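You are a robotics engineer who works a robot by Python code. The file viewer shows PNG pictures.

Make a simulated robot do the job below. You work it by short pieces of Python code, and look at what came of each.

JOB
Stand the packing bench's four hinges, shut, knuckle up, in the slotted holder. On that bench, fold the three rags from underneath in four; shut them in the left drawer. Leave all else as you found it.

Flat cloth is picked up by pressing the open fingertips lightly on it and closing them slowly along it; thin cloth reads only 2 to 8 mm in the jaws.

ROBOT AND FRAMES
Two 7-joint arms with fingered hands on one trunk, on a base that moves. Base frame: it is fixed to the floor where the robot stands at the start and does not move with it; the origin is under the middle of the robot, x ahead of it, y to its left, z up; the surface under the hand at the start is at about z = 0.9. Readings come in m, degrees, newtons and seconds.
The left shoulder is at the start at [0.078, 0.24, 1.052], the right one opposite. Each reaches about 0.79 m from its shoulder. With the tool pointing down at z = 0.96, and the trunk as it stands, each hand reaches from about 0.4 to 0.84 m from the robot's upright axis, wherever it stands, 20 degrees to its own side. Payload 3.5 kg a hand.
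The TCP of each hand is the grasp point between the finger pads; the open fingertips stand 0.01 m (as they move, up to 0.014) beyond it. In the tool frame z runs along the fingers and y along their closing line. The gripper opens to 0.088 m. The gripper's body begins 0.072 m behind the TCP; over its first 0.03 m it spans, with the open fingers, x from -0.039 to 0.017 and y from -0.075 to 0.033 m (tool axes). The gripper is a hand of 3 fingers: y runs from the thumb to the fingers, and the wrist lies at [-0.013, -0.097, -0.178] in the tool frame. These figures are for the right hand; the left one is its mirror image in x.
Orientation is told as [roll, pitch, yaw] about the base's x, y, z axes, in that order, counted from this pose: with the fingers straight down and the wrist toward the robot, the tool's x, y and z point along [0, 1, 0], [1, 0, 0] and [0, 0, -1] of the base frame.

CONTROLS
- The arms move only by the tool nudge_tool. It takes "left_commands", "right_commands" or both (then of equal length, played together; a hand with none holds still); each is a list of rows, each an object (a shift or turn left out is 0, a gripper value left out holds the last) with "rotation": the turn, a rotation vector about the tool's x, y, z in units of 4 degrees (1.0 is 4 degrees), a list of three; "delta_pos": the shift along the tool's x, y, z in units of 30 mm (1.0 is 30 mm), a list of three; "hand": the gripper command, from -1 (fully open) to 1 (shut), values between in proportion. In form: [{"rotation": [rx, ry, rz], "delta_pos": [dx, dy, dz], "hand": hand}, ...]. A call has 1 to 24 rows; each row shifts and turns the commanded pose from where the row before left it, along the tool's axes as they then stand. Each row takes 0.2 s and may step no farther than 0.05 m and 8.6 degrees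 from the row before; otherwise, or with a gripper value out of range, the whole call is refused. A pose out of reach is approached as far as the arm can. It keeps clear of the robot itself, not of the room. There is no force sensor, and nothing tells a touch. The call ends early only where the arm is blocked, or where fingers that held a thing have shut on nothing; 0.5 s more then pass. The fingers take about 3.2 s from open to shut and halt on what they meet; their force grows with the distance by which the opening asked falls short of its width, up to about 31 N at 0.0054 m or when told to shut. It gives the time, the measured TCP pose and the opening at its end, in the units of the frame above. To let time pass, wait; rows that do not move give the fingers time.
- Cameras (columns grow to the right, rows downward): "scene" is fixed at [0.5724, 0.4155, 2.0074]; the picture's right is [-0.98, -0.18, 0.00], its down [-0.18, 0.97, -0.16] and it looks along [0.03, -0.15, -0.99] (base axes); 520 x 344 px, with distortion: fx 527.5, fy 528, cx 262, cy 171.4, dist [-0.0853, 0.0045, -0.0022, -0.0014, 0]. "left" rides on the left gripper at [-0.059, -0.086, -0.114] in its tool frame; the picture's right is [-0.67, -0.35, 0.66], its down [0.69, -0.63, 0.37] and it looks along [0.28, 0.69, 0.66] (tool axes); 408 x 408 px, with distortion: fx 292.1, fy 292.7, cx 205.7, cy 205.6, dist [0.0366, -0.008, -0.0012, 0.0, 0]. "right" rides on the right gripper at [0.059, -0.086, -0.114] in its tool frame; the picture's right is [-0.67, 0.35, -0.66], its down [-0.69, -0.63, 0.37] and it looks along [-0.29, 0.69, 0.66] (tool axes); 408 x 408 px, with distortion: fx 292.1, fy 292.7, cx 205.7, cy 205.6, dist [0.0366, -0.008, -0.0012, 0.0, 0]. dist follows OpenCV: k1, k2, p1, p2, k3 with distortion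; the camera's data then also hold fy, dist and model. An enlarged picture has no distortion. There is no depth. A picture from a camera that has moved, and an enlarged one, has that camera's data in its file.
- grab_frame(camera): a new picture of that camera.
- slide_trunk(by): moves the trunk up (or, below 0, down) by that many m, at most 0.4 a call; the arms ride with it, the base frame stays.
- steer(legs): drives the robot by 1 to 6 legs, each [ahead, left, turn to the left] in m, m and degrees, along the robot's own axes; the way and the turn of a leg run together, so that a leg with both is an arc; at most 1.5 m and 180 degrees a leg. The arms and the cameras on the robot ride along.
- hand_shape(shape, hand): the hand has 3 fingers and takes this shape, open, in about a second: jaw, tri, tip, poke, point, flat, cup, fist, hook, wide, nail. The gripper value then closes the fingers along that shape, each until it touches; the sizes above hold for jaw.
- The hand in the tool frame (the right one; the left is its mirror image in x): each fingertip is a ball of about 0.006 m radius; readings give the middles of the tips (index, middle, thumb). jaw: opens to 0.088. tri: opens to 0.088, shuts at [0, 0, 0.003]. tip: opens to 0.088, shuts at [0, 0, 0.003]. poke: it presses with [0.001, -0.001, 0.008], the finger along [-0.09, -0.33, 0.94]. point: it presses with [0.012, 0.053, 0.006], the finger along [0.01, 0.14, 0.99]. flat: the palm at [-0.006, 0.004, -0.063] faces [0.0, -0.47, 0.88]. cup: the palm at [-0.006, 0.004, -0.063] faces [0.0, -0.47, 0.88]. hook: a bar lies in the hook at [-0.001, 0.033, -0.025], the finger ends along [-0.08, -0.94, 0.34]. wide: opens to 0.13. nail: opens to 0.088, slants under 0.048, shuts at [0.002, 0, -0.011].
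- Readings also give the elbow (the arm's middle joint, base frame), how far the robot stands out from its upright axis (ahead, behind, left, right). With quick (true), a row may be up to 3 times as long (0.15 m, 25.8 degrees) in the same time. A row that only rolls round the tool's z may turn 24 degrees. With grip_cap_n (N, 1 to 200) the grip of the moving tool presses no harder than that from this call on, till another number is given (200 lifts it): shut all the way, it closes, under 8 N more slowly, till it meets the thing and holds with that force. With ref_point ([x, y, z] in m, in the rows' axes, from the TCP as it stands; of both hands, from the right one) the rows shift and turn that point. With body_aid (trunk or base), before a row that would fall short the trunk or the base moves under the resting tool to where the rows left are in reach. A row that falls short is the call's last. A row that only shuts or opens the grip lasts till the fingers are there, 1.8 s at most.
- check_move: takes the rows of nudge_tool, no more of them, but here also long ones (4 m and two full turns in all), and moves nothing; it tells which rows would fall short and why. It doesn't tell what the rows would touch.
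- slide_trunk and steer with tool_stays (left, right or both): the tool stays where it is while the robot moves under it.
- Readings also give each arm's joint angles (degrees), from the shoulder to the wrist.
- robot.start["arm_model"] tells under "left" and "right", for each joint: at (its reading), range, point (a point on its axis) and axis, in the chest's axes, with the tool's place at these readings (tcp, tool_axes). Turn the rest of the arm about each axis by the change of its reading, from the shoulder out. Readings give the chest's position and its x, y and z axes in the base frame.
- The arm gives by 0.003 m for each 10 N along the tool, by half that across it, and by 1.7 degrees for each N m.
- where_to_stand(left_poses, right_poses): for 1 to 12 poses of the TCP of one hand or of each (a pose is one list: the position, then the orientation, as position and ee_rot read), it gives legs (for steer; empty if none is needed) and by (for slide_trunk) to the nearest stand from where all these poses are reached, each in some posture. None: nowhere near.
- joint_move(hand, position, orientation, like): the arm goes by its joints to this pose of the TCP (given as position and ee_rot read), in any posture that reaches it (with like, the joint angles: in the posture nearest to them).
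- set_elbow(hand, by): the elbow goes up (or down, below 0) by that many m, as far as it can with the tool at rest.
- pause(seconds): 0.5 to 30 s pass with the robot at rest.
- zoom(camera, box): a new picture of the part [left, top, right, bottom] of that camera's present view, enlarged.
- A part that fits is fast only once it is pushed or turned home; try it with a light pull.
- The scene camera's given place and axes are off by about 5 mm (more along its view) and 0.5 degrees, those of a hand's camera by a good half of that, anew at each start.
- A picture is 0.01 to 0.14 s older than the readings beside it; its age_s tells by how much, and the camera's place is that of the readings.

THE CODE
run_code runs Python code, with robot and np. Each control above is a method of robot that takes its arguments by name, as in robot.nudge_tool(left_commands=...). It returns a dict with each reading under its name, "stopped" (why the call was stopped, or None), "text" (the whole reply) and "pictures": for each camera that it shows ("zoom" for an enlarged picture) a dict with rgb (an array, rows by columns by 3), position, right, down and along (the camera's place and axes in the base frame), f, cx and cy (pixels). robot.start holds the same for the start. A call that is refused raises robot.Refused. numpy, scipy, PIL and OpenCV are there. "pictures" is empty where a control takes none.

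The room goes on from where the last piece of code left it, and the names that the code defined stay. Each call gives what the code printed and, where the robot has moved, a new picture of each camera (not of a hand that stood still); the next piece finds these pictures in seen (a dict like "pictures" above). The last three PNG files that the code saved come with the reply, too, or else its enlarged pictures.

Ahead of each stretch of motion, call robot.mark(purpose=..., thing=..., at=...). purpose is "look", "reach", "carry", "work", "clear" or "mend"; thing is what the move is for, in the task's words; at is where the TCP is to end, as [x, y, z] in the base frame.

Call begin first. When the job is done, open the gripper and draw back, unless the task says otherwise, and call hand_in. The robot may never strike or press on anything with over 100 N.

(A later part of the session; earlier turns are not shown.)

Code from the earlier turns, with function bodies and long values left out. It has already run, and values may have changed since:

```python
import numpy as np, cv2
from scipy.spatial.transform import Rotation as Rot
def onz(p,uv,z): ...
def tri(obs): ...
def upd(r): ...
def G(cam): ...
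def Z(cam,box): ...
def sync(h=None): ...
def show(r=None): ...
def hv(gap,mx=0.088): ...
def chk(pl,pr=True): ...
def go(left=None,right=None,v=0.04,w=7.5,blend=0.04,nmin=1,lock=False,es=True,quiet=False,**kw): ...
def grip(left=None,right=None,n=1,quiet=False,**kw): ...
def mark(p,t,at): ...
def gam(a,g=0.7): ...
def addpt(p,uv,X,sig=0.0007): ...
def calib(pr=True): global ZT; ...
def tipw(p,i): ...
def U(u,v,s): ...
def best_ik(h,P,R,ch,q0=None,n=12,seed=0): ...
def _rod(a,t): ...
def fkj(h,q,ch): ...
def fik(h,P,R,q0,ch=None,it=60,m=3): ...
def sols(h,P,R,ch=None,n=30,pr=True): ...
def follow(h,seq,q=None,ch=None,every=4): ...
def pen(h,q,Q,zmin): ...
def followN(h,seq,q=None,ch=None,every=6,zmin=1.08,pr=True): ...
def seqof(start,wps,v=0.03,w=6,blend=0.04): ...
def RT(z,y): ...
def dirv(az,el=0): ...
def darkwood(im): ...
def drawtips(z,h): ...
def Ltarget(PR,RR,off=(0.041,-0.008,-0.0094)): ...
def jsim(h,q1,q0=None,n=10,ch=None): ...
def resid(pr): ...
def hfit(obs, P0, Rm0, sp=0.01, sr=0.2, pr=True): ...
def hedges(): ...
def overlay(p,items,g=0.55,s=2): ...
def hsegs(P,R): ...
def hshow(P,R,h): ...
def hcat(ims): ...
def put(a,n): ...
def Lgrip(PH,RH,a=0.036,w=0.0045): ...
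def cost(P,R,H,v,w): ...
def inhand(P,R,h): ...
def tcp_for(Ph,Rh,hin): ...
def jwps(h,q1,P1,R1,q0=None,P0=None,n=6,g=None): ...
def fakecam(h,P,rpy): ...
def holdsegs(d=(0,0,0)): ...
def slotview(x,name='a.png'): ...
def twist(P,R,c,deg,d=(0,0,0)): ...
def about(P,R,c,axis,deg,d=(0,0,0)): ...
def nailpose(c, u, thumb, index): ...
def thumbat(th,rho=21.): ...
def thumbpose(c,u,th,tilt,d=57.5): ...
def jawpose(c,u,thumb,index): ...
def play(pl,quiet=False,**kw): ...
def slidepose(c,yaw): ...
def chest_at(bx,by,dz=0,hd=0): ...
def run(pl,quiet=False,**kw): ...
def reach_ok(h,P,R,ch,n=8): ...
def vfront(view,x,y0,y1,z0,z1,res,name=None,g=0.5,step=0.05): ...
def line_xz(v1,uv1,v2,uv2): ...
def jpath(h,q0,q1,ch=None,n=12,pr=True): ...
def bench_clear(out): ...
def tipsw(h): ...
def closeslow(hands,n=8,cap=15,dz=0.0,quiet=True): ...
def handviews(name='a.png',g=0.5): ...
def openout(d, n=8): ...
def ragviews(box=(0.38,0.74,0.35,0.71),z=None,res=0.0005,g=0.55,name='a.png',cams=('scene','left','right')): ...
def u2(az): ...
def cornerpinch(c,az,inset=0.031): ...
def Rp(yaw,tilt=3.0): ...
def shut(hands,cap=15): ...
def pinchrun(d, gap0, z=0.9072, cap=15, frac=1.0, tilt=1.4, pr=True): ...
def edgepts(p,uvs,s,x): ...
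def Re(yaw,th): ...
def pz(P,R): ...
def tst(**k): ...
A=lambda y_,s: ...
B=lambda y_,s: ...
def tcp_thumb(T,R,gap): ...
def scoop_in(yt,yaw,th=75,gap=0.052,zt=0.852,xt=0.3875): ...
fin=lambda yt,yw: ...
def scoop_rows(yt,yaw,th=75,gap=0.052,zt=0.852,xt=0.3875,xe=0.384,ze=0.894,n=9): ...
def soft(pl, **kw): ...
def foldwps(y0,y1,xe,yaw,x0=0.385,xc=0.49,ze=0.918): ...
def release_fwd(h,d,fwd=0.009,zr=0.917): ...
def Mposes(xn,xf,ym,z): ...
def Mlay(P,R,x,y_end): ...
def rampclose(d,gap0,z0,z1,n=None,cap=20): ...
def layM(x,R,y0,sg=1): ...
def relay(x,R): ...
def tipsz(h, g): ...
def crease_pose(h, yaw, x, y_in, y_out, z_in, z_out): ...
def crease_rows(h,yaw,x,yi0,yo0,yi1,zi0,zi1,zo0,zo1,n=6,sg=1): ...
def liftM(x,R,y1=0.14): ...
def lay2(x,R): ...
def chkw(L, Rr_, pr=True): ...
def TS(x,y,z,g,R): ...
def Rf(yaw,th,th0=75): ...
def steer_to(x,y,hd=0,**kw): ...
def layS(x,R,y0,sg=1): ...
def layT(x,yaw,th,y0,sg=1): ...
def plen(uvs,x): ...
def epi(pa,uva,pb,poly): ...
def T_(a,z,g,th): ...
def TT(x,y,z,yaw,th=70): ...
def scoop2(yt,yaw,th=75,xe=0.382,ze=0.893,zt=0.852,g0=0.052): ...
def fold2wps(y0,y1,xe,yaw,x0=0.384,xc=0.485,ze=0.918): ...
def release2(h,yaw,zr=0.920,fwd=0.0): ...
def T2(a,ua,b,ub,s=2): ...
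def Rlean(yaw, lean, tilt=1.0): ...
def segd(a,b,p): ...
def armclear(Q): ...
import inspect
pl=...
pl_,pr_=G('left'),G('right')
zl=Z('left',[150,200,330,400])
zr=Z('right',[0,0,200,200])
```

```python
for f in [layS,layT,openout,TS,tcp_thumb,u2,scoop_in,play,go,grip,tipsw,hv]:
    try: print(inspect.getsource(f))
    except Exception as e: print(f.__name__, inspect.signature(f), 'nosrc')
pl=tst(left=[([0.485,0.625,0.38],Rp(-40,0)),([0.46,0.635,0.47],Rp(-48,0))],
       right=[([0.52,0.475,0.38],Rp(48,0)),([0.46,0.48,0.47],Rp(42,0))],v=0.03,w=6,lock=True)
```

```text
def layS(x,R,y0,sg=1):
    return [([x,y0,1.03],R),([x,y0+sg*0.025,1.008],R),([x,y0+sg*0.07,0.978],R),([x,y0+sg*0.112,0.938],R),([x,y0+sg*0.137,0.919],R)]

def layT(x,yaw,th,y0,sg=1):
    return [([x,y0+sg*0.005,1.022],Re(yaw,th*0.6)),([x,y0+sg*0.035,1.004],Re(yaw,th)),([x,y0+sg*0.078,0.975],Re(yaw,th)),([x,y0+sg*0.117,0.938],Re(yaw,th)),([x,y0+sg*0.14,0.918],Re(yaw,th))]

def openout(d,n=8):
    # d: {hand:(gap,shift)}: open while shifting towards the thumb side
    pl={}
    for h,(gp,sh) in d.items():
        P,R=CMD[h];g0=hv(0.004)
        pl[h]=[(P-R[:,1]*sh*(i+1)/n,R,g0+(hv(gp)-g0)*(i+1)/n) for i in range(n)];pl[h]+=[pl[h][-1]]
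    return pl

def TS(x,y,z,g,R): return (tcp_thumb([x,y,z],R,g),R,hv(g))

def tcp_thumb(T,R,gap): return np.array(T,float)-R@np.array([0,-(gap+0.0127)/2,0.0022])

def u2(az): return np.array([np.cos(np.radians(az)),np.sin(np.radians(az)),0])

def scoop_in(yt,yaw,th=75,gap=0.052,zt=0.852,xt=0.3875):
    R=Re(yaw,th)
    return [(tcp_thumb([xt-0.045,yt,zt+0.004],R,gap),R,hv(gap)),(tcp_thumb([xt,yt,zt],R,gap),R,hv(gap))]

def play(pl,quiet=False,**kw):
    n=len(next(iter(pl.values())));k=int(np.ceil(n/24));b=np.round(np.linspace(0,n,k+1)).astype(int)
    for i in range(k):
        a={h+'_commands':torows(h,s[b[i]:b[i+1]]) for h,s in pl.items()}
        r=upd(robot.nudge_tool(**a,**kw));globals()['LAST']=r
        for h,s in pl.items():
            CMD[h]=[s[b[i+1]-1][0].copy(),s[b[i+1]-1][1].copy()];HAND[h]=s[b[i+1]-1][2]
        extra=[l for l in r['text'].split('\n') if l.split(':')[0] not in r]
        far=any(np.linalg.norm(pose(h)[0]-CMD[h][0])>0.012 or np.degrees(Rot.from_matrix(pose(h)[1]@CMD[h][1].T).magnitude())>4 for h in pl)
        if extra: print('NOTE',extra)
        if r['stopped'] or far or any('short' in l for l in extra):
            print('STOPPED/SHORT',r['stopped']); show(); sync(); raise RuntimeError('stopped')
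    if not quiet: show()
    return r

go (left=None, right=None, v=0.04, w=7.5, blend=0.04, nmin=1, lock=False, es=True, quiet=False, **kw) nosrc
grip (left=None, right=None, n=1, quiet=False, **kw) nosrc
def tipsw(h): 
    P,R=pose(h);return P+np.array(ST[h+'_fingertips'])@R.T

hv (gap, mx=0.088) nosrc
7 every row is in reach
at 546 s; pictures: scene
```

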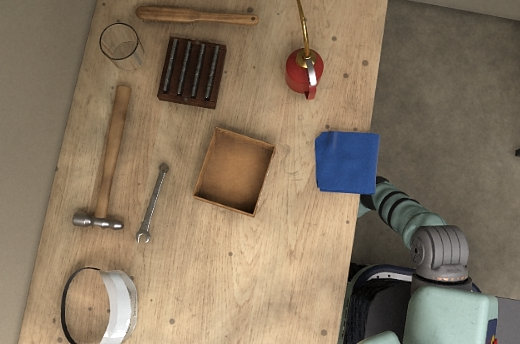

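```python
pl=tst(left=[([0.485,0.625,0.37],Rp(-40,0)),([0.46,0.635,0.44],Rp(-48,0))],
       right=[([0.52,0.475,0.37],Rp(48,0)),([0.46,0.48,0.44],Rp(42,0))],v=0.03,w=6,lock=True)
mark('carry','red rag',[0.31,0.448,0.44])
r=soft(pl);show()
steer_to(-0.117,0.555)
pl_,pr_=G('left'),G('right')
put(hcat([cv2.resize(gam(p['rgb'],0.5),None,fx=2,fy=2) for p in (pl_,pr_)]),'b.png')
```

```text
7 every row is in reach
left gap 0.0 tips [[-5.7, 7.1, 2.7], [9.6, -4.5, -3.3], [0.6, 5.2, -1.2]] [0.4595 0.6359 0.4395] off [-0.5  0.9 -0.5] q [38.9, 39.8, -52.3, 120.2, 32.9, -68.9, 43.6]
right gap 0.0037 tips [[4.7, 9.2, 3.1], [-9.0, 7.8, 3.4], [1.4, -4.1, 2.3]] [0.4601 0.4806 0.4397] off [ 0.1  0.6 -0.3] q [22.4, 36.2, -33.7, 123.6, 35.4, -69.4, 29.2]
t 548.0 stopped: None base [0.034, 0.5868, -0.2] trunk [-0.011, 0.444]
  left [0.4595, 0.6359, 0.4395] [0.1, -0.1, -48.2] gap 0.0 jaw q [38.9, 39.8, -52.3, 120.2, 32.9, -68.9, 43.6] elb [0.286, 0.98, 0.629] | off mm [-0.5  0.9 -0.5] deg 0.2
  right [0.4601, 0.4806, 0.4397] [-0.2, -0.2, 41.8] gap 0.0037 jaw q [22.4, 36.2, -33.7, 123.6, 35.4, -69.4, 29.2] elb [0.202, 0.192, 0.617] | off mm [ 0.1  0.6 -0.3] deg 0.3
t 549.9 stopped: None base [-0.1139, 0.5576, -0.2] trunk [-0.011, 0.444]
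  left [0.3084, 0.6039, 0.4397] [0.0, -0.1, -48.1] gap 0.0 jaw q [39.0, 39.7, -52.3, 120.2, 33.0, -69.0, 43.6] elb [0.134, 0.947, 0.629] | off mm [0. 0. 0.] deg 0.0
  right [0.3092, 0.4491, 0.4394] [-0.1, -0.1, 42.0] gap 0.0039 jaw q [22.4, 36.2, -33.7, 123.5, 35.4, -69.3, 29.2] elb [0.052, 0.16, 0.617] | off mm [0. 0. 0.] deg 0.0
at 550 s; pictures: scene, right, left, b.png
```

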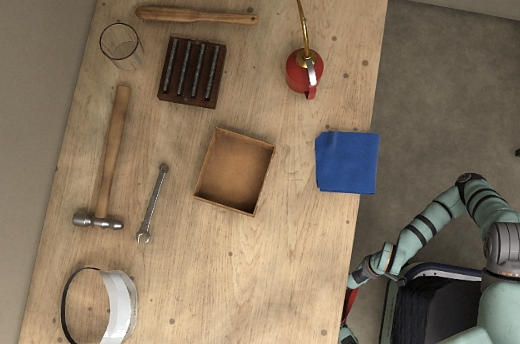

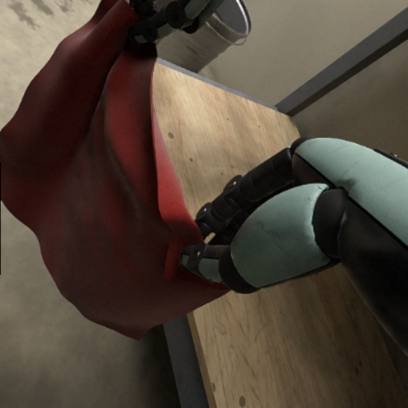

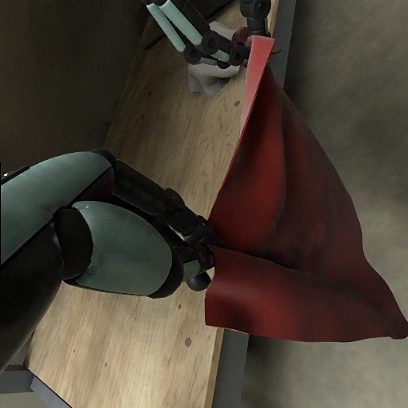

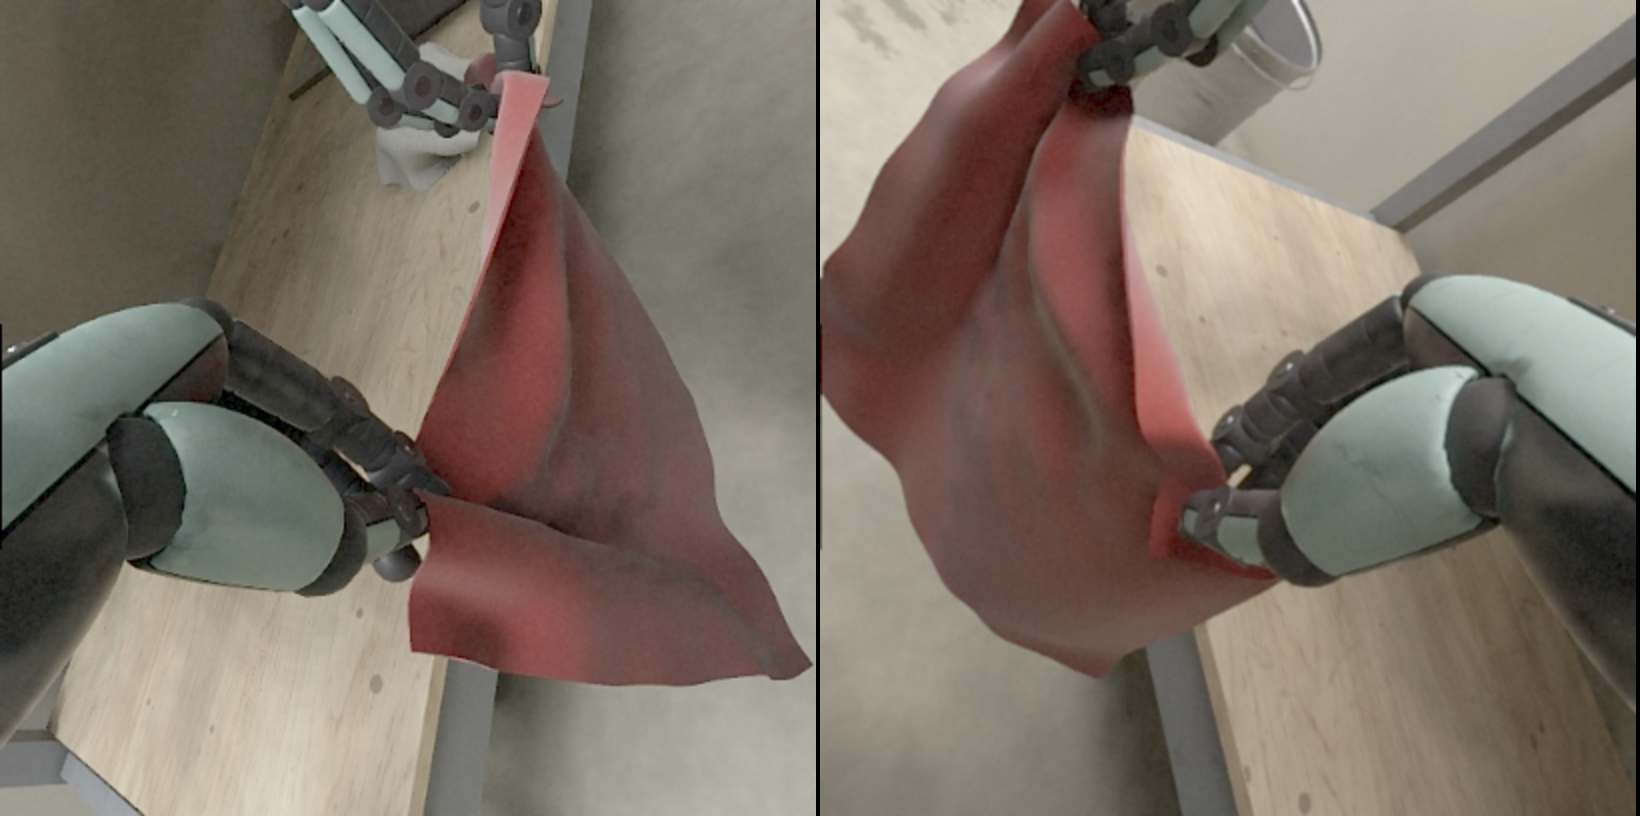

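```python
pl=tst(left=[([0.325,0.603,0.58],Rp(-48,2))],right=[([0.325,0.448,0.58],Rp(42,2))],v=0.035,w=6,lock=True)
mark('carry','red rag',[0.325,0.448,0.87])
r=soft(pl);show()
upd(robot.slide_trunk(by=0.29));sync();show()
```

```text
6 every row is in reach
left gap 0.0 tips [[-5.7, 7.1, 2.7], [9.6, -4.5, -3.3], [0.6, 5.2, -1.2]] [0.3249 0.6031 0.58  ] off [-0.1  0.1  0. ] q [49.9, 42.4, -42.7, 138.7, 57.1, -96.3, 58.1]
right gap 0.0018 tips [[5.9, 7.3, 4.4], [-10.8, 7.8, 2.8], [0.2, -5.4, 2.2]] [0.3249 0.448  0.58  ] off [-0.1  0.   0. ] q [33.5, 40.0, -25.0, 143.0, 59.3, -99.8, 48.3]
t 554.5 stopped: None base [-0.1137, 0.5576, -0.2] trunk [-0.011, 0.444]
  left [0.3249, 0.6031, 0.58] [0.0, -2.0, -48.0] gap 0.0 jaw q [49.9, 42.4, -42.7, 138.7, 57.1, -96.3, 58.1] elb [0.192, 0.948, 0.657] | off mm [-0.1  0.1  0. ] deg 0.0
  right [0.3249, 0.448, 0.58] [-0.1, -2.0, 41.9] gap 0.0018 jaw q [33.5, 40.0, -25.0, 143.0, 59.3, -99.8, 48.3] elb [0.116, 0.15, 0.633] | off mm [-0.1  0.   0. ] deg 0.1
t 558.6 stopped: None base [-0.1137, 0.5576, -0.2] trunk [-0.301, 0.154]
  left [0.3258, 0.6028, 0.8689] [-0.1, -1.9, -47.9] gap 0.0 jaw q [41.4, 38.1, -54.6, 106.8, 58.2, -66.8, 38.2] elb [0.12, 0.937, 1.043] | off mm [0. 0. 0.] deg 0.0
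  right [0.3251, 0.4482, 0.8684] [0.1, -1.8, 41.9] gap 0.0018 jaw q [31.6, 42.2, -44.3, 111.2, 58.5, -69.9, 36.0] elb [0.078, 0.144, 1.029] | off mm [0. 0. 0.] deg 0.0
at 559 s; pictures: scene, right, left
```

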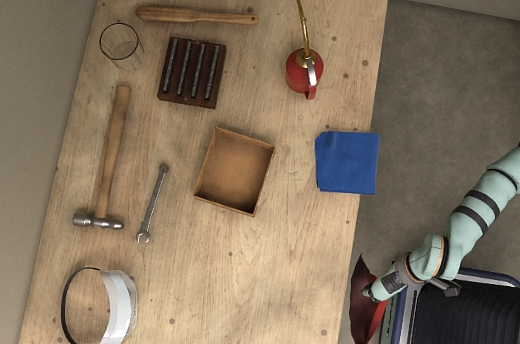

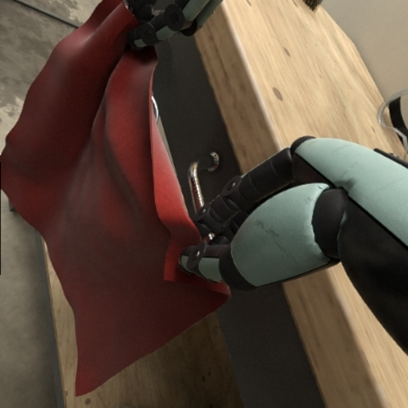

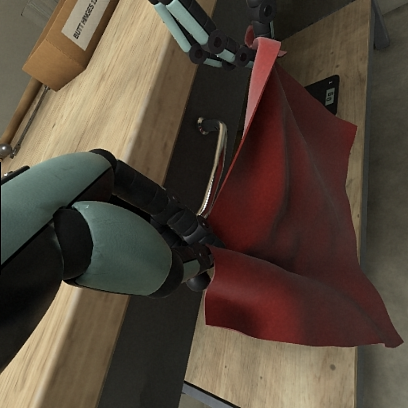

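```python
hl=Z('left',[170,105,260,225]);hr=Z('right',[165,140,245,250]);HV2=(hl,hr)
put(hcat([cv2.resize(gam(p['rgb'],0.5),None,fx=2,fy=2) for p in (hl,hr)]),'a.png')
pL,pR,pS=G('left'),G('right'),G('scene')
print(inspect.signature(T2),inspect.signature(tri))
print('right-bottom corner',T2(pL,(357,124),pR,(77,396),1))
print('left-bottom corner',epi if False else '', T2(pL,(357,124),pS,(359,254),1))
```

```text
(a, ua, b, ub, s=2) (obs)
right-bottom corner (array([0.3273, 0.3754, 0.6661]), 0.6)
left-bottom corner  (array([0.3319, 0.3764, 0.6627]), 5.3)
at 559 s; pictures: a.png
```

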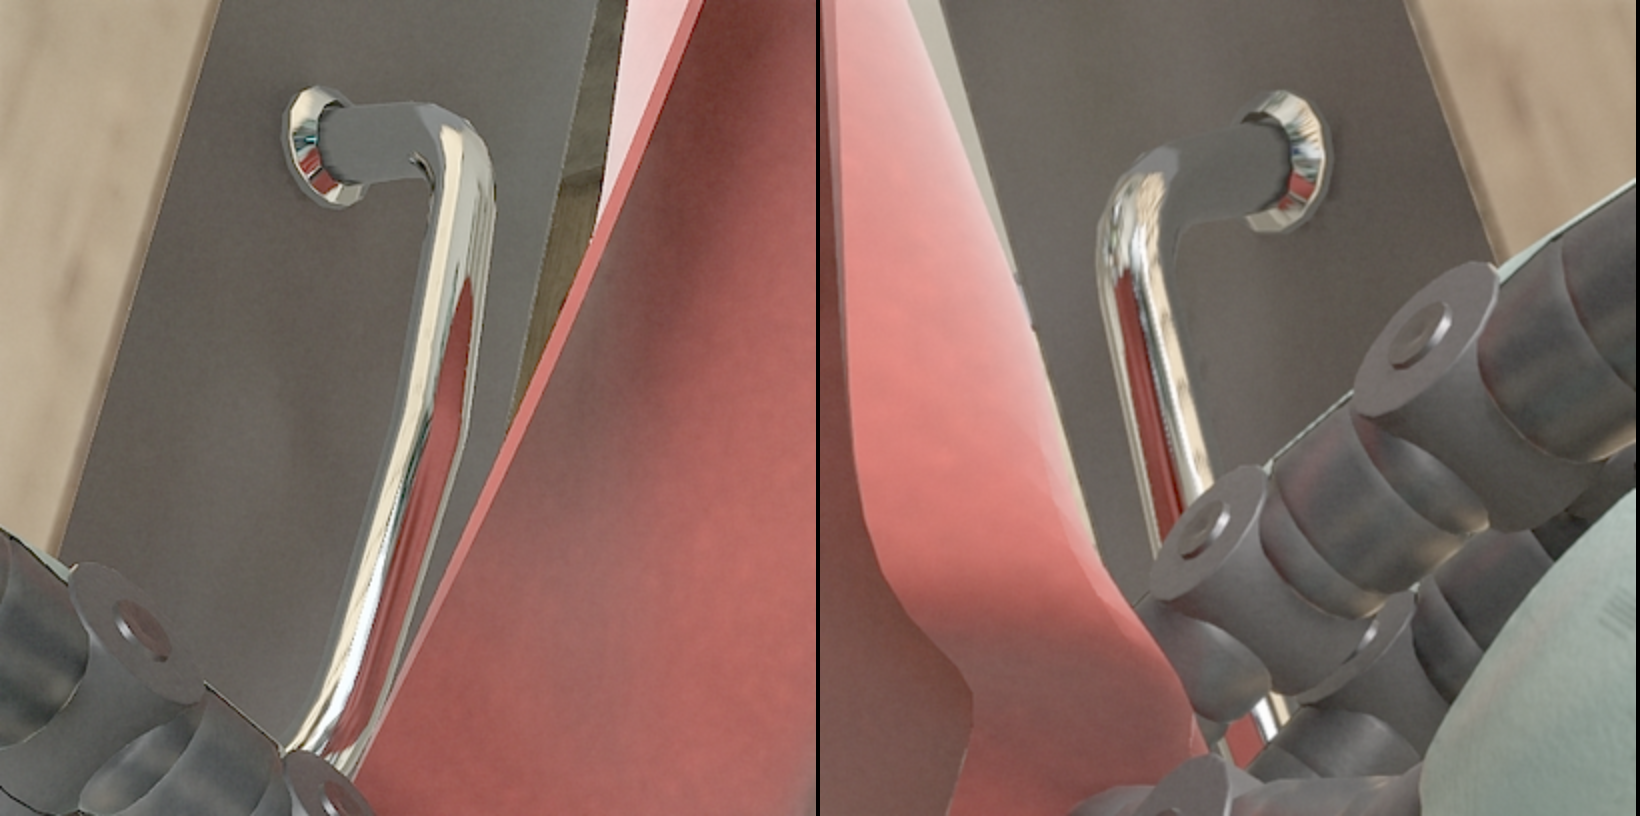

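```python
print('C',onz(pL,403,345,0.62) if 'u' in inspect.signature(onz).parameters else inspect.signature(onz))
pl=tst(left=[([0.33,0.61,1.10],Rp(-48,2)),([0.38,0.625,1.19],Rp(-48,4))],right=[([0.33,0.455,1.10],Rp(42,2)),([0.38,0.47,1.19],Rp(42,4))],v=0.04,w=6,lock=True)
```

```text
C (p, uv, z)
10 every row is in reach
at 559 s; pictures: scene
```

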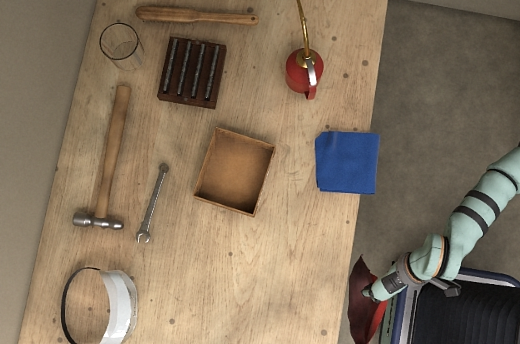

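```python
print('C',onz(pL,(403,345),0.62))
pl=tst(left=[([0.325,0.61,1.12],Rp(-48,2)),([0.37,0.625,1.19],Rp(-48,4))],right=[([0.325,0.455,1.12],Rp(42,2)),([0.37,0.47,1.19],Rp(42,4))],v=0.04,w=6,lock=True)
mark('carry','red rag',[0.505,0.49,1.19])
r=soft(pl);show()
steer_to(0.02,0.575)
```

```text
C [0.29709904 0.6158211  0.62      ]
10 every row is in reach
left gap 0.0 tips [[-5.7, 7.1, 2.7], [9.6, -4.5, -3.3], [0.6, 5.2, -1.2]] [0.3675 0.6251 1.1909] off [-2.5  0.1  0.9] q [77.8, 51.6, -40.5, 107.7, 107.2, -92.8, 49.5]
right gap 0.0014 tips [[5.2, 7.9, 4.2], [-9.4, 7.5, 3.3], [0.1, -5.2, 2.1]] [0.3676 0.4693 1.1919] off [-2.4 -0.7  1.9] q [74.4, 51.5, -35.7, 110.2, 105.3, -98.9, 56.8]
t 562.1 stopped: None base [-0.1137, 0.5576, -0.2] trunk [-0.301, 0.154]
  left [0.3675, 0.6251, 1.1909] [0.1, -4.2, -48.0] gap 0.0 jaw q [77.8, 51.6, -40.5, 107.7, 107.2, -92.8, 49.5] elb [0.192, 0.949, 1.236] | off mm [-2.5  0.1  0.9] deg 0.2
  right [0.3676, 0.4693, 1.1919] [0.0, -4.5, 42.2] gap 0.0014 jaw q [74.4, 51.5, -35.7, 110.2, 105.3, -98.9, 56.8] elb [0.189, 0.157, 1.222] | off mm [-2.4 -0.7  1.9] deg 0.5
t 564.1 stopped: None base [0.0185, 0.5711, 0.3] trunk [-0.301, 0.153]
  left [0.5022, 0.6452, 1.1905] [0.0, -4.2, -47.8] gap 0.0 jaw q [77.9, 51.7, -40.5, 107.8, 107.2, -92.9, 49.6] elb [0.325, 0.969, 1.236] | off mm [0. 0. 0.] deg 0.0
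  right [0.503, 0.4895, 1.1916] [0.0, -4.5, 42.5] gap 0.0014 jaw q [74.4, 51.5, -35.7, 110.3, 105.4, -99.0, 56.9] elb [0.325, 0.176, 1.222] | off mm [0. 0. 0.] deg 0.0
at 564 s; pictures: scene, right, left
```

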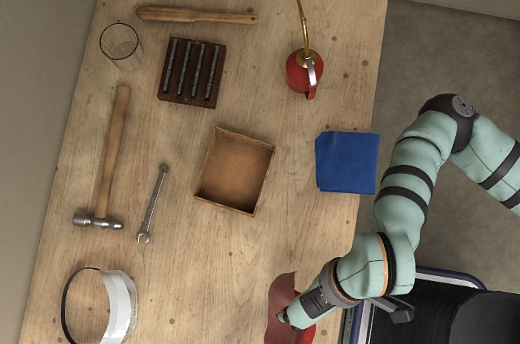

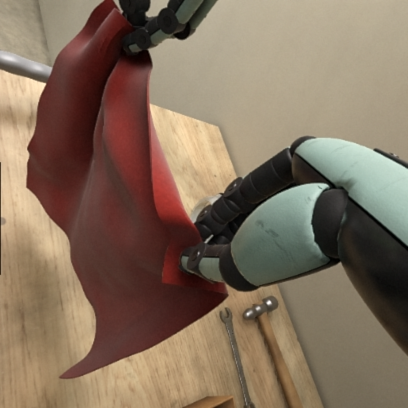

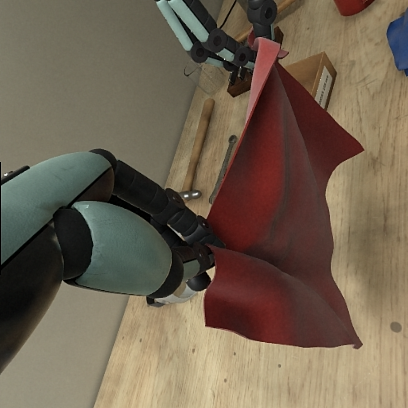

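```python
pL,pR,pS=G('left'),G('right'),G('scene')
print('D',T2(pL,(364,151),pR,(60,377),1))
print('C',T2(pL,(361,348),pR,(27,187),1))
print('B',T2(pL,(205,325),pR,(105,0),1))
put(hcat([cv2.resize(gam(p['rgb'],0.5),None,fx=2,fy=2) for p in (pL,pR)]),'b.png')
```

```text
D (array([0.505 , 0.4421, 0.9775]), 0.0)
C (array([0.5136, 0.6587, 0.9345]), 0.3)
B (array([0.4958, 0.6743, 1.1857]), 2.2)
at 567 s; pictures: b.png
```

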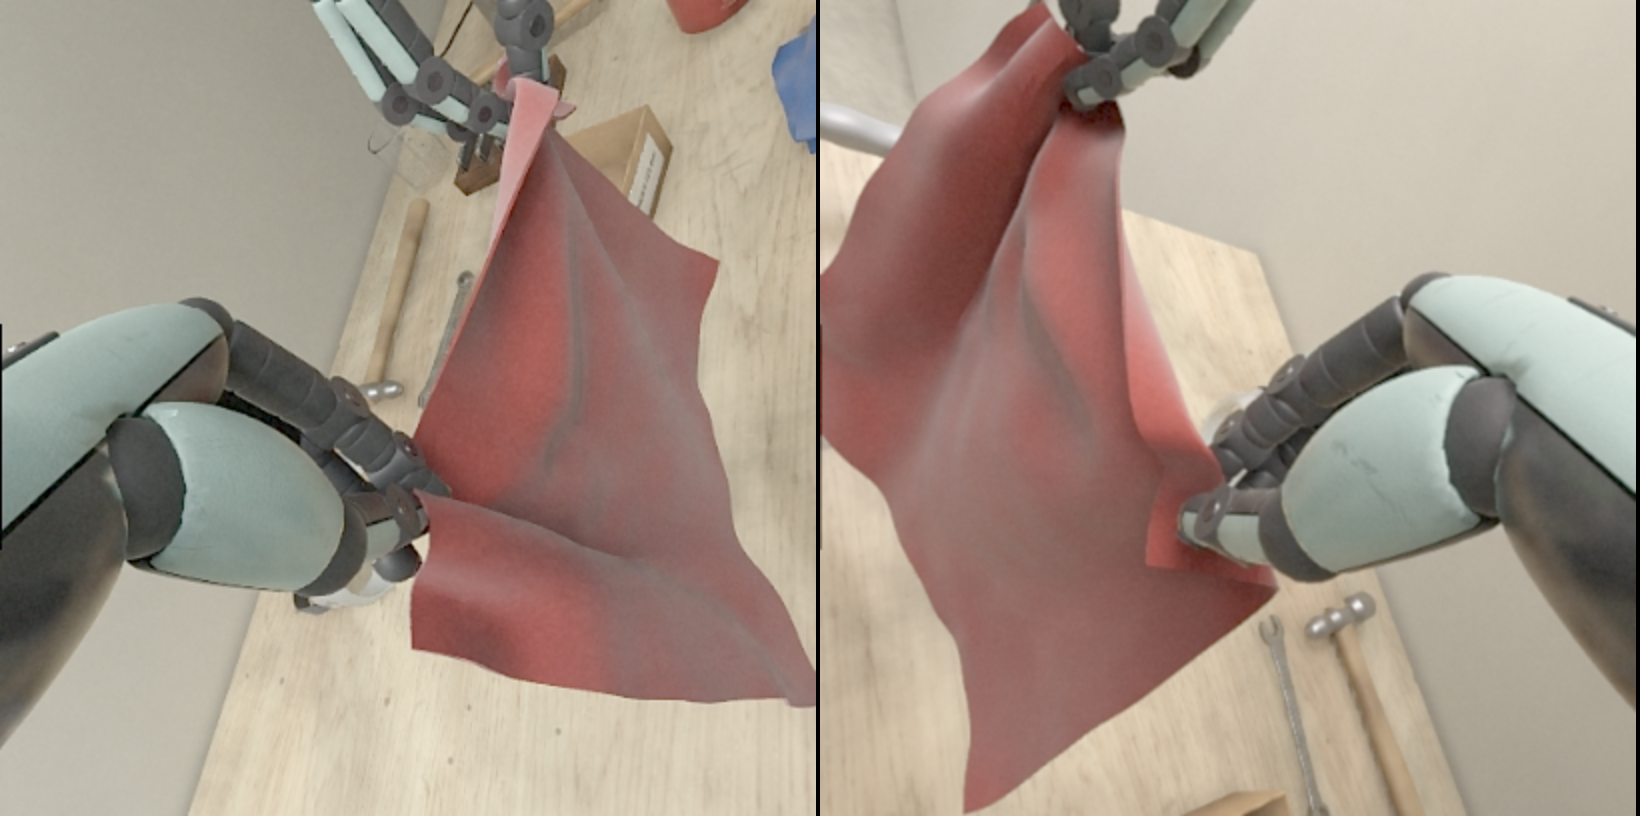

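```python
def Ry(a): return Rot.from_euler('y',-a,degrees=True).as_matrix()   # a>0: fingers point forward
path=[(0.715,0.49,1.175,20),(0.665,0.488,1.143,14),(0.60,0.48,1.092,8),(0.52,0.467,1.012,3),(0.455,0.455,0.945,0),(0.425,0.45,0.919,0)]
L=[([x-0.008,y+0.155,z],Ry(a)@Rp(-48,2)) for x,y,z,a in path]
R_=[([x,y,z],Ry(a)@Rp(42,2)) for x,y,z,a in path]
pl=tst(left=L,right=R_,v=0.025,w=6,lock=True,blend=0.02)
print(np.round([s[0] for s in pl['right']],3))
```

```text
25 every row is in reach
[[0.517 0.49  1.191]
 [0.541 0.49  1.189]
 [0.566 0.49  1.187]
 [0.591 0.49  1.185]
 [0.615 0.49  1.183]
 [0.64  0.49  1.181]
 [0.664 0.49  1.179]
 [0.689 0.49  1.177]
 [0.703 0.49  1.167]
 [0.682 0.489 1.154]
 [0.662 0.487 1.14 ]
 [0.642 0.485 1.125]
 [0.623 0.483 1.11 ]
 [0.604 0.48  1.094]
 [0.586 0.478 1.078]
 [0.568 0.475 1.06 ]
 [0.551 0.472 1.043]
 [0.533 0.469 1.025]
 [0.516 0.466 1.008]
 [0.499 0.463 0.99 ]
 [0.482 0.46  0.973]
 [0.465 0.457 0.955]
 [0.447 0.454 0.938]
 [0.432 0.451 0.925]
 [0.425 0.45  0.919]]
at 569 s; pictures: scene
```

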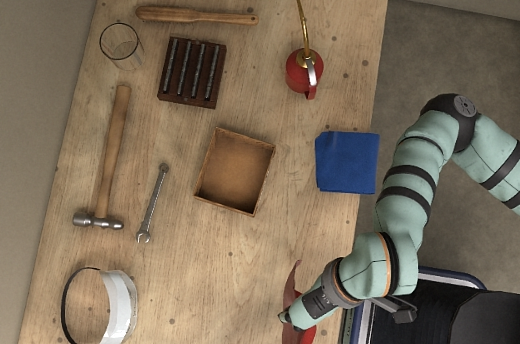

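```python
pl=tst(left=L,right=R_,v=0.027,w=6,lock=True,blend=0.02)
mark('carry','red rag',[0.425,0.45,0.919])
r=soft(pl);show()
o=ragviews(box=(0.36,0.74,0.36,0.74),res=0.0006)
```

```text
24 every row is in reach
left gap 0.0 tips [[-5.7, 7.1, 2.7], [9.6, -4.5, -3.3], [0.6, 5.2, -1.2]] [0.4161 0.6047 0.9196] off [-0.9 -0.3  0.6] q [42.7, 38.6, -53.8, 120.0, 60.2, -80.0, 51.6]
right gap 0.0 tips [[4.9, 7.2, 4.6], [-9.4, 4.5, 3.0], [-0.7, -4.5, 2.2]] [0.424  0.4499 0.9192] off [-1.  -0.1  0.2] q [29.9, 48.9, -40.1, 124.8, 64.0, -78.3, 43.9]
t 574.0 stopped: None base [0.0183, 0.5711, 0.3] trunk [-0.301, 0.153]
  left [0.4161, 0.6047, 0.9196] [0.0, -2.1, -47.9] gap 0.0 jaw q [42.7, 38.6, -53.8, 120.0, 60.2, -80.0, 51.6] elb [0.258, 0.957, 1.049] | off mm [-0.9 -0.3  0.6] deg 0.1
  right [0.424, 0.4499, 0.9192] [-0.2, -1.8, 42.0] gap 0.0 jaw q [29.9, 48.9, -40.1, 124.8, 64.0, -78.3, 43.9] elb [0.201, 0.134, 1.049] | off mm [-1.  -0.1  0.2] deg 0.3
at 574 s; pictures: scene, right, left, a.png
```

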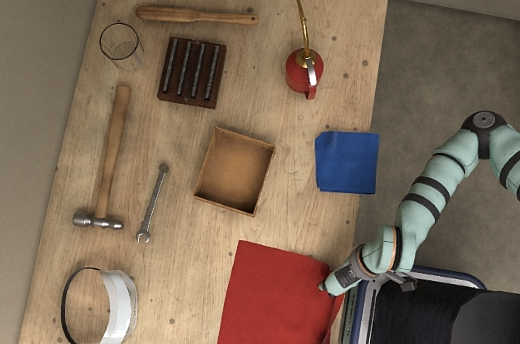

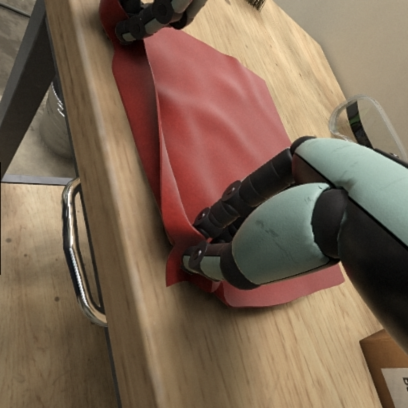

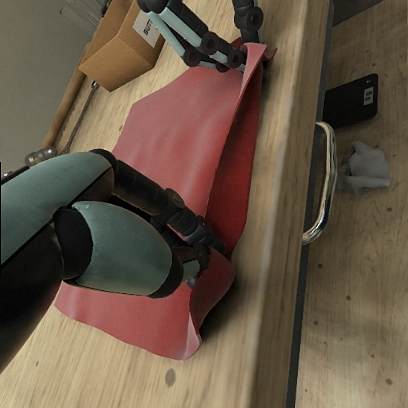

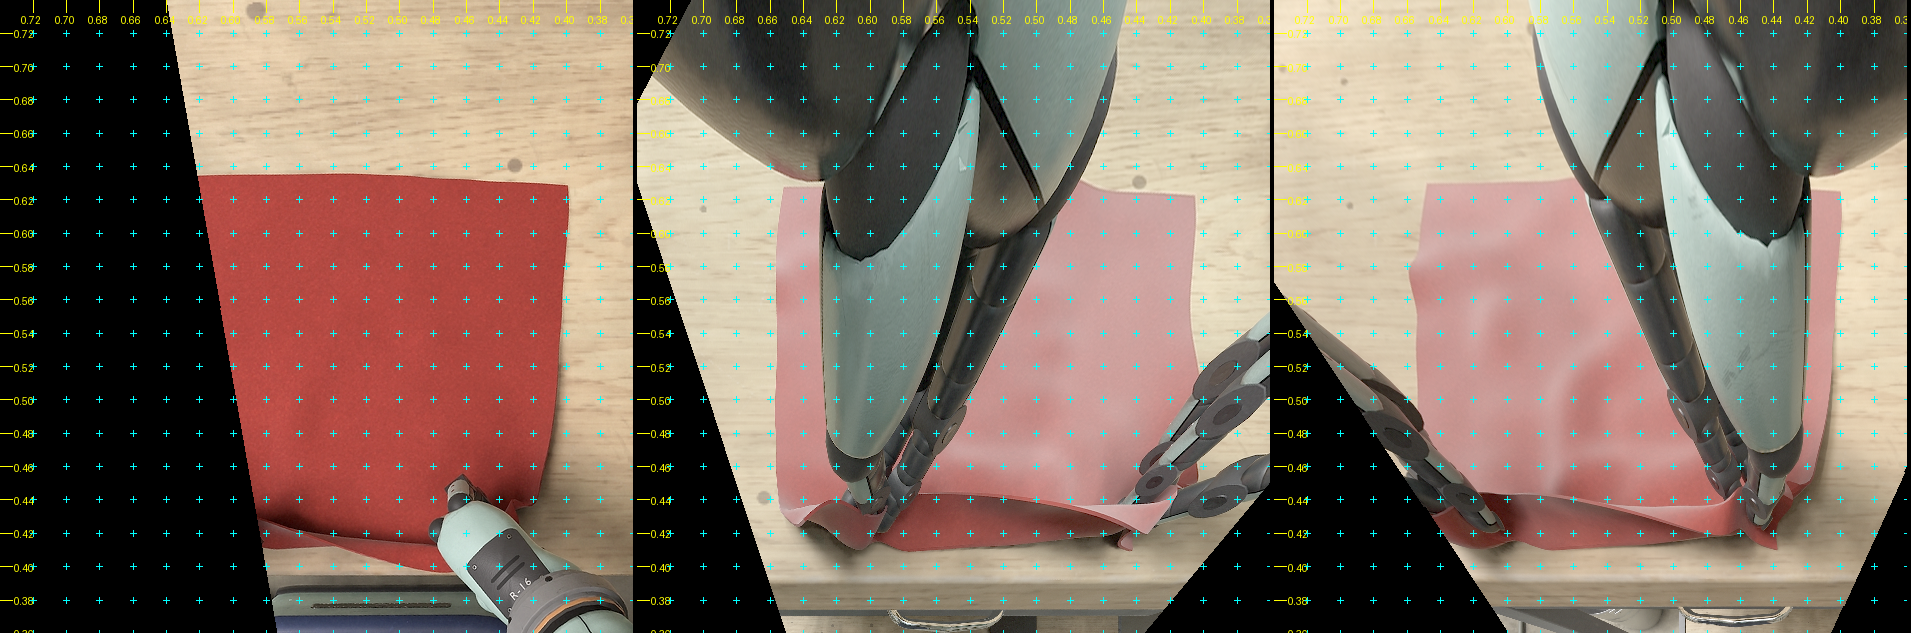

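```python
Rl,Rr=Rp(-48,2),Rp(42,2)
sl=[([0.402,0.604,0.916],1.0),([0.388,0.603,0.914],1.0),([0.377,0.602,0.9125],1.0)]
sr=[([0.417,0.450,0.916],1.0),([0.411,0.450,0.913],1.0),([0.406,0.450,0.9115],1.0)]
sl=[(np.array(p),Rl,g) for p,g in sl];sr=[(np.array(p),Rr,g) for p,g in sr]
Pl,Pr=sl[-1][0],sr[-1][0]
for i,g in enumerate([0.010,0.016,0.022,0.028,0.034,0.040,0.045,0.05]):
    sr.append((Pr-Rr[:,1]*np.array([1,1,0])*(g/2-0.002),Rr,hv(g)))
    sl.append((Pl-Rl[:,1]*np.array([1,1,0])*(g/2-0.002+max(0,i-2)*0.003)+[0,0,-0.0003*i],Rl,hv(g)))
pl={'left':sl,'right':sr}
print(chk(pl,False)['text'])
```

```text
every row is in reach
left fingertips at the last pose, as now bent (base frame): [[0.353, 0.622, 0.908], [0.355, 0.64, 0.913], [0.356, 0.627, 0.912]]
right fingertips at the last pose, as now bent (base frame): [[0.391, 0.443, 0.908], [0.399, 0.431, 0.909], [0.386, 0.432, 0.909]]
at 574 s; pictures: scene
```

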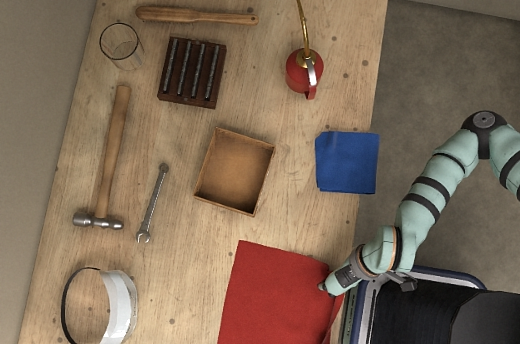

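```python
mark('work','red rag',list(sr[-1][0]))
r=soft(pl);show()
o=ragviews(box=(0.33,0.68,0.36,0.71),res=0.0006)
pL,pR=G('left'),G('right')
put(hcat([cv2.resize(gam(p['rgb'],0.6),None,fx=2,fy=2) for p in (pL,pR)]),'b.png')
```

```text
left gap 0.0483 tips [[-5.0, 30.8, 2.8], [9.6, 30.3, 3.8], [-0.1, -31.4, 2.6]] [0.3513 0.6299 0.9106] off [-0.3 -0.3  0.2] q [34.4, 44.1, -55.4, 133.1, 54.3, -82.8, 57.0]
right gap 0.0488 tips [[4.6, 30.0, 2.4], [-10.2, 31.0, 2.8], [-0.2, -32.2, 2.1]] [0.3884 0.4338 0.9118] off [-0.5 -0.8  0.3] q [23.5, 53.0, -39.2, 131.2, 61.0, -76.5, 44.7]
t 576.7 stopped: None base [0.0183, 0.5711, 0.3] trunk [-0.301, 0.153]
  left [0.3513, 0.6299, 0.9106] [0.0, -2.1, -47.9] gap 0.0483 jaw q [34.4, 44.1, -55.4, 133.1, 54.3, -82.8, 57.0] elb [0.217, 0.989, 1.039] | off mm [-0.3 -0.3  0.2] deg 0.1
  right [0.3884, 0.4338, 0.9118] [-0.2, -1.8, 42.0] gap 0.0488 jaw q [23.5, 53.0, -39.2, 131.2, 61.0, -76.5, 44.7] elb [0.17, 0.114, 1.05] | off mm [-0.5 -0.8  0.3] deg 0.3
at 577 s; pictures: scene, right, left, a.png, b.png
```

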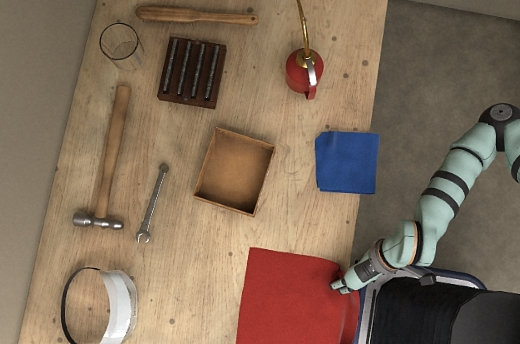

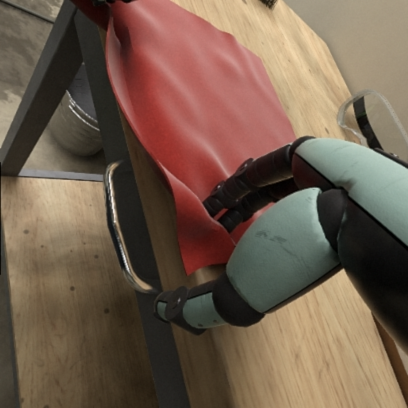

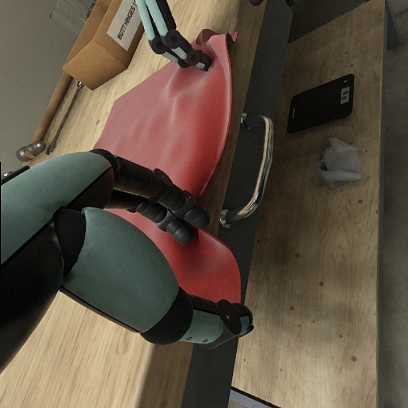

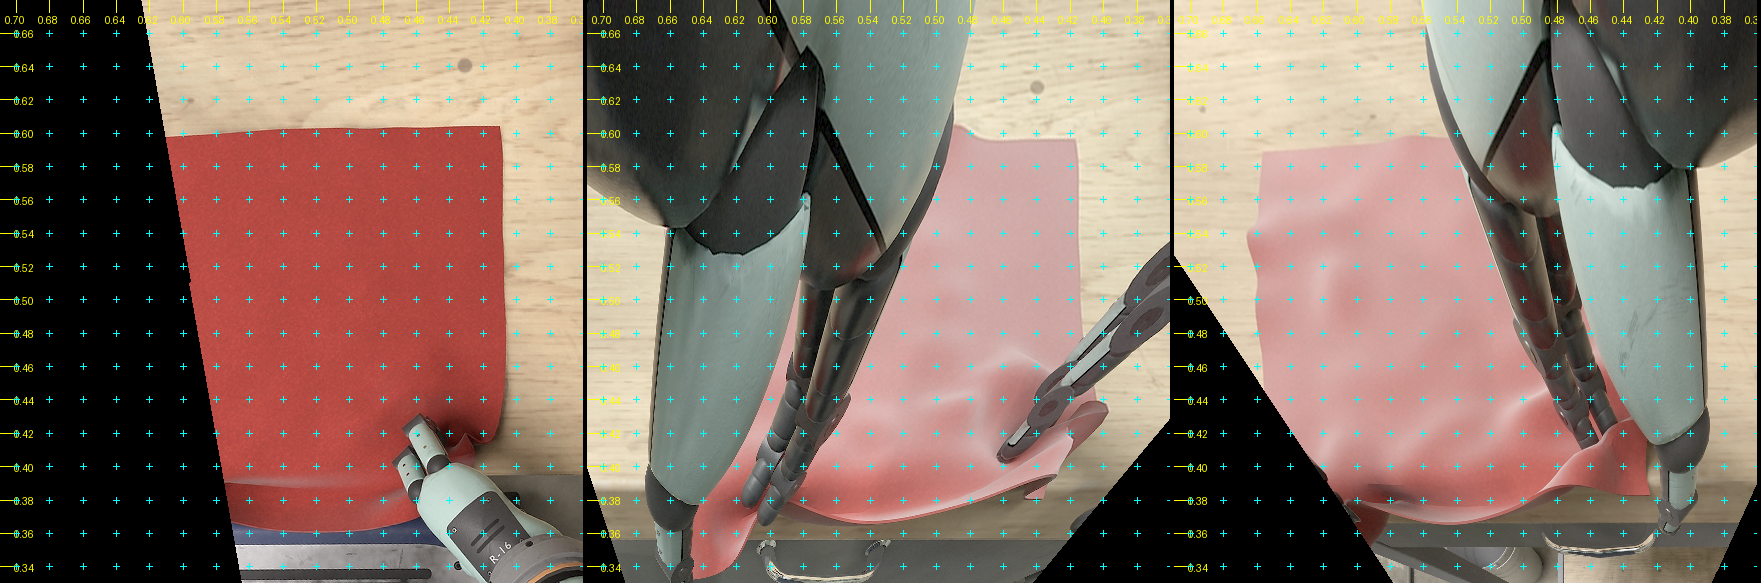

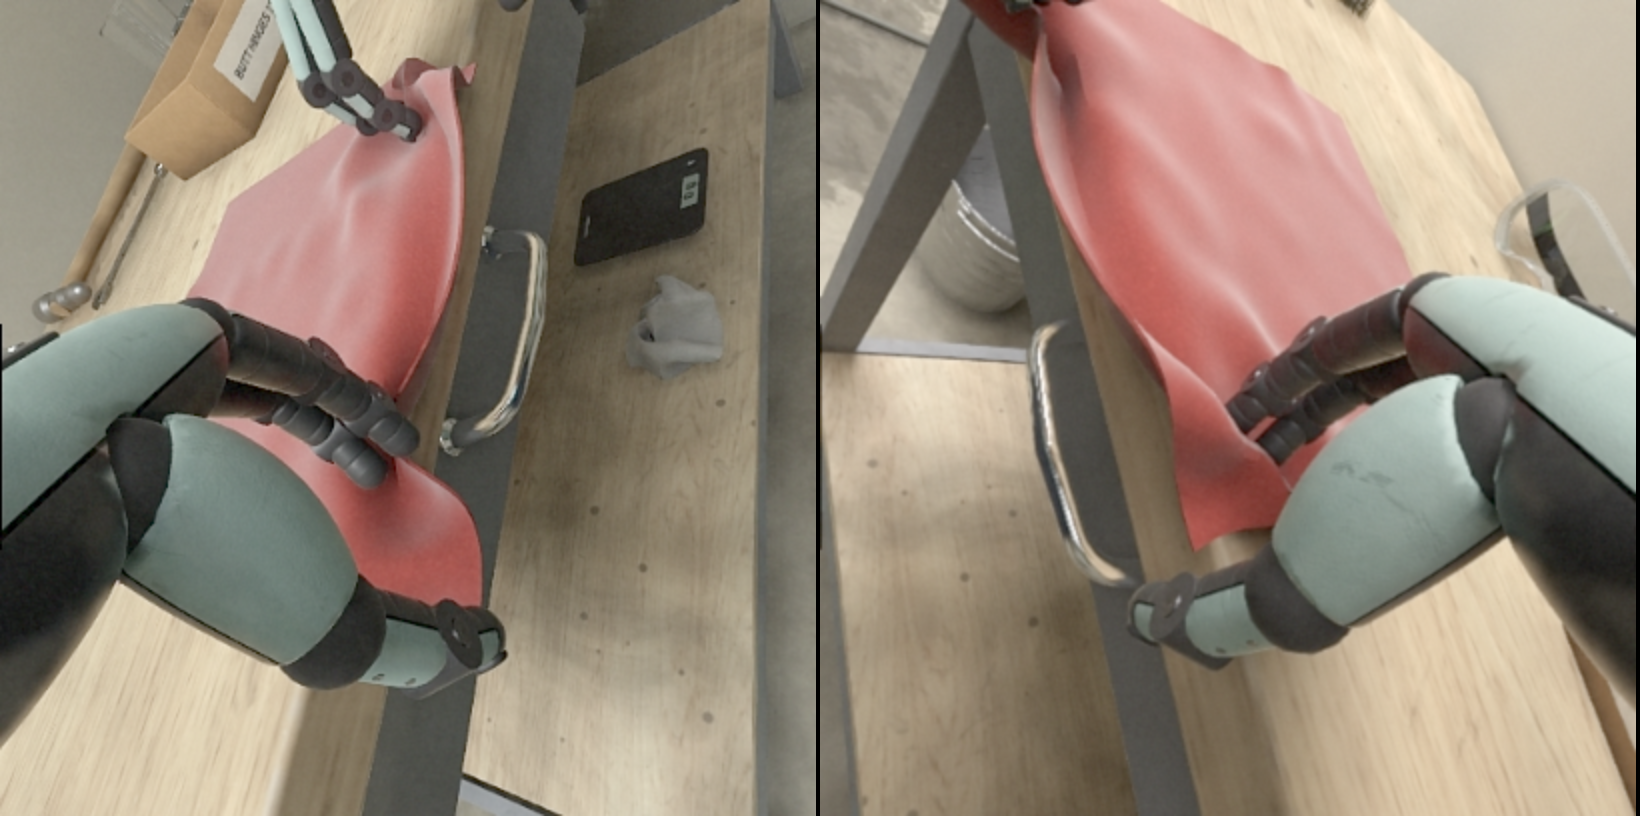

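```python
za=Z('left',[170,10,260,100]);zb=Z('right',[140,150,280,290])
put(hcat([cv2.resize(gam(p['rgb'],0.6),None,fx=2,fy=2) for p in (za,zb)]),'a.png')
zc=Z('left',[140,170,280,330]);zd=Z('right',[50,0,170,110])
put(hcat([cv2.resize(gam(p['rgb'],0.6),None,fx=2,fy=2) for p in (zc,zd)]),'b.png')
print(tipsw('left'),tipsw('right'))
```

```text
[[0.36829418 0.60363423 0.90893051]
 [0.37881661 0.61376601 0.90791286]
 [0.33025242 0.65304466 0.90685113]] [[0.40766736 0.45732701 0.91032747]
 [0.41832228 0.44700362 0.91001072]
 [0.36467028 0.41215467 0.90869032]]
at 577 s; pictures: a.png, b.png
```

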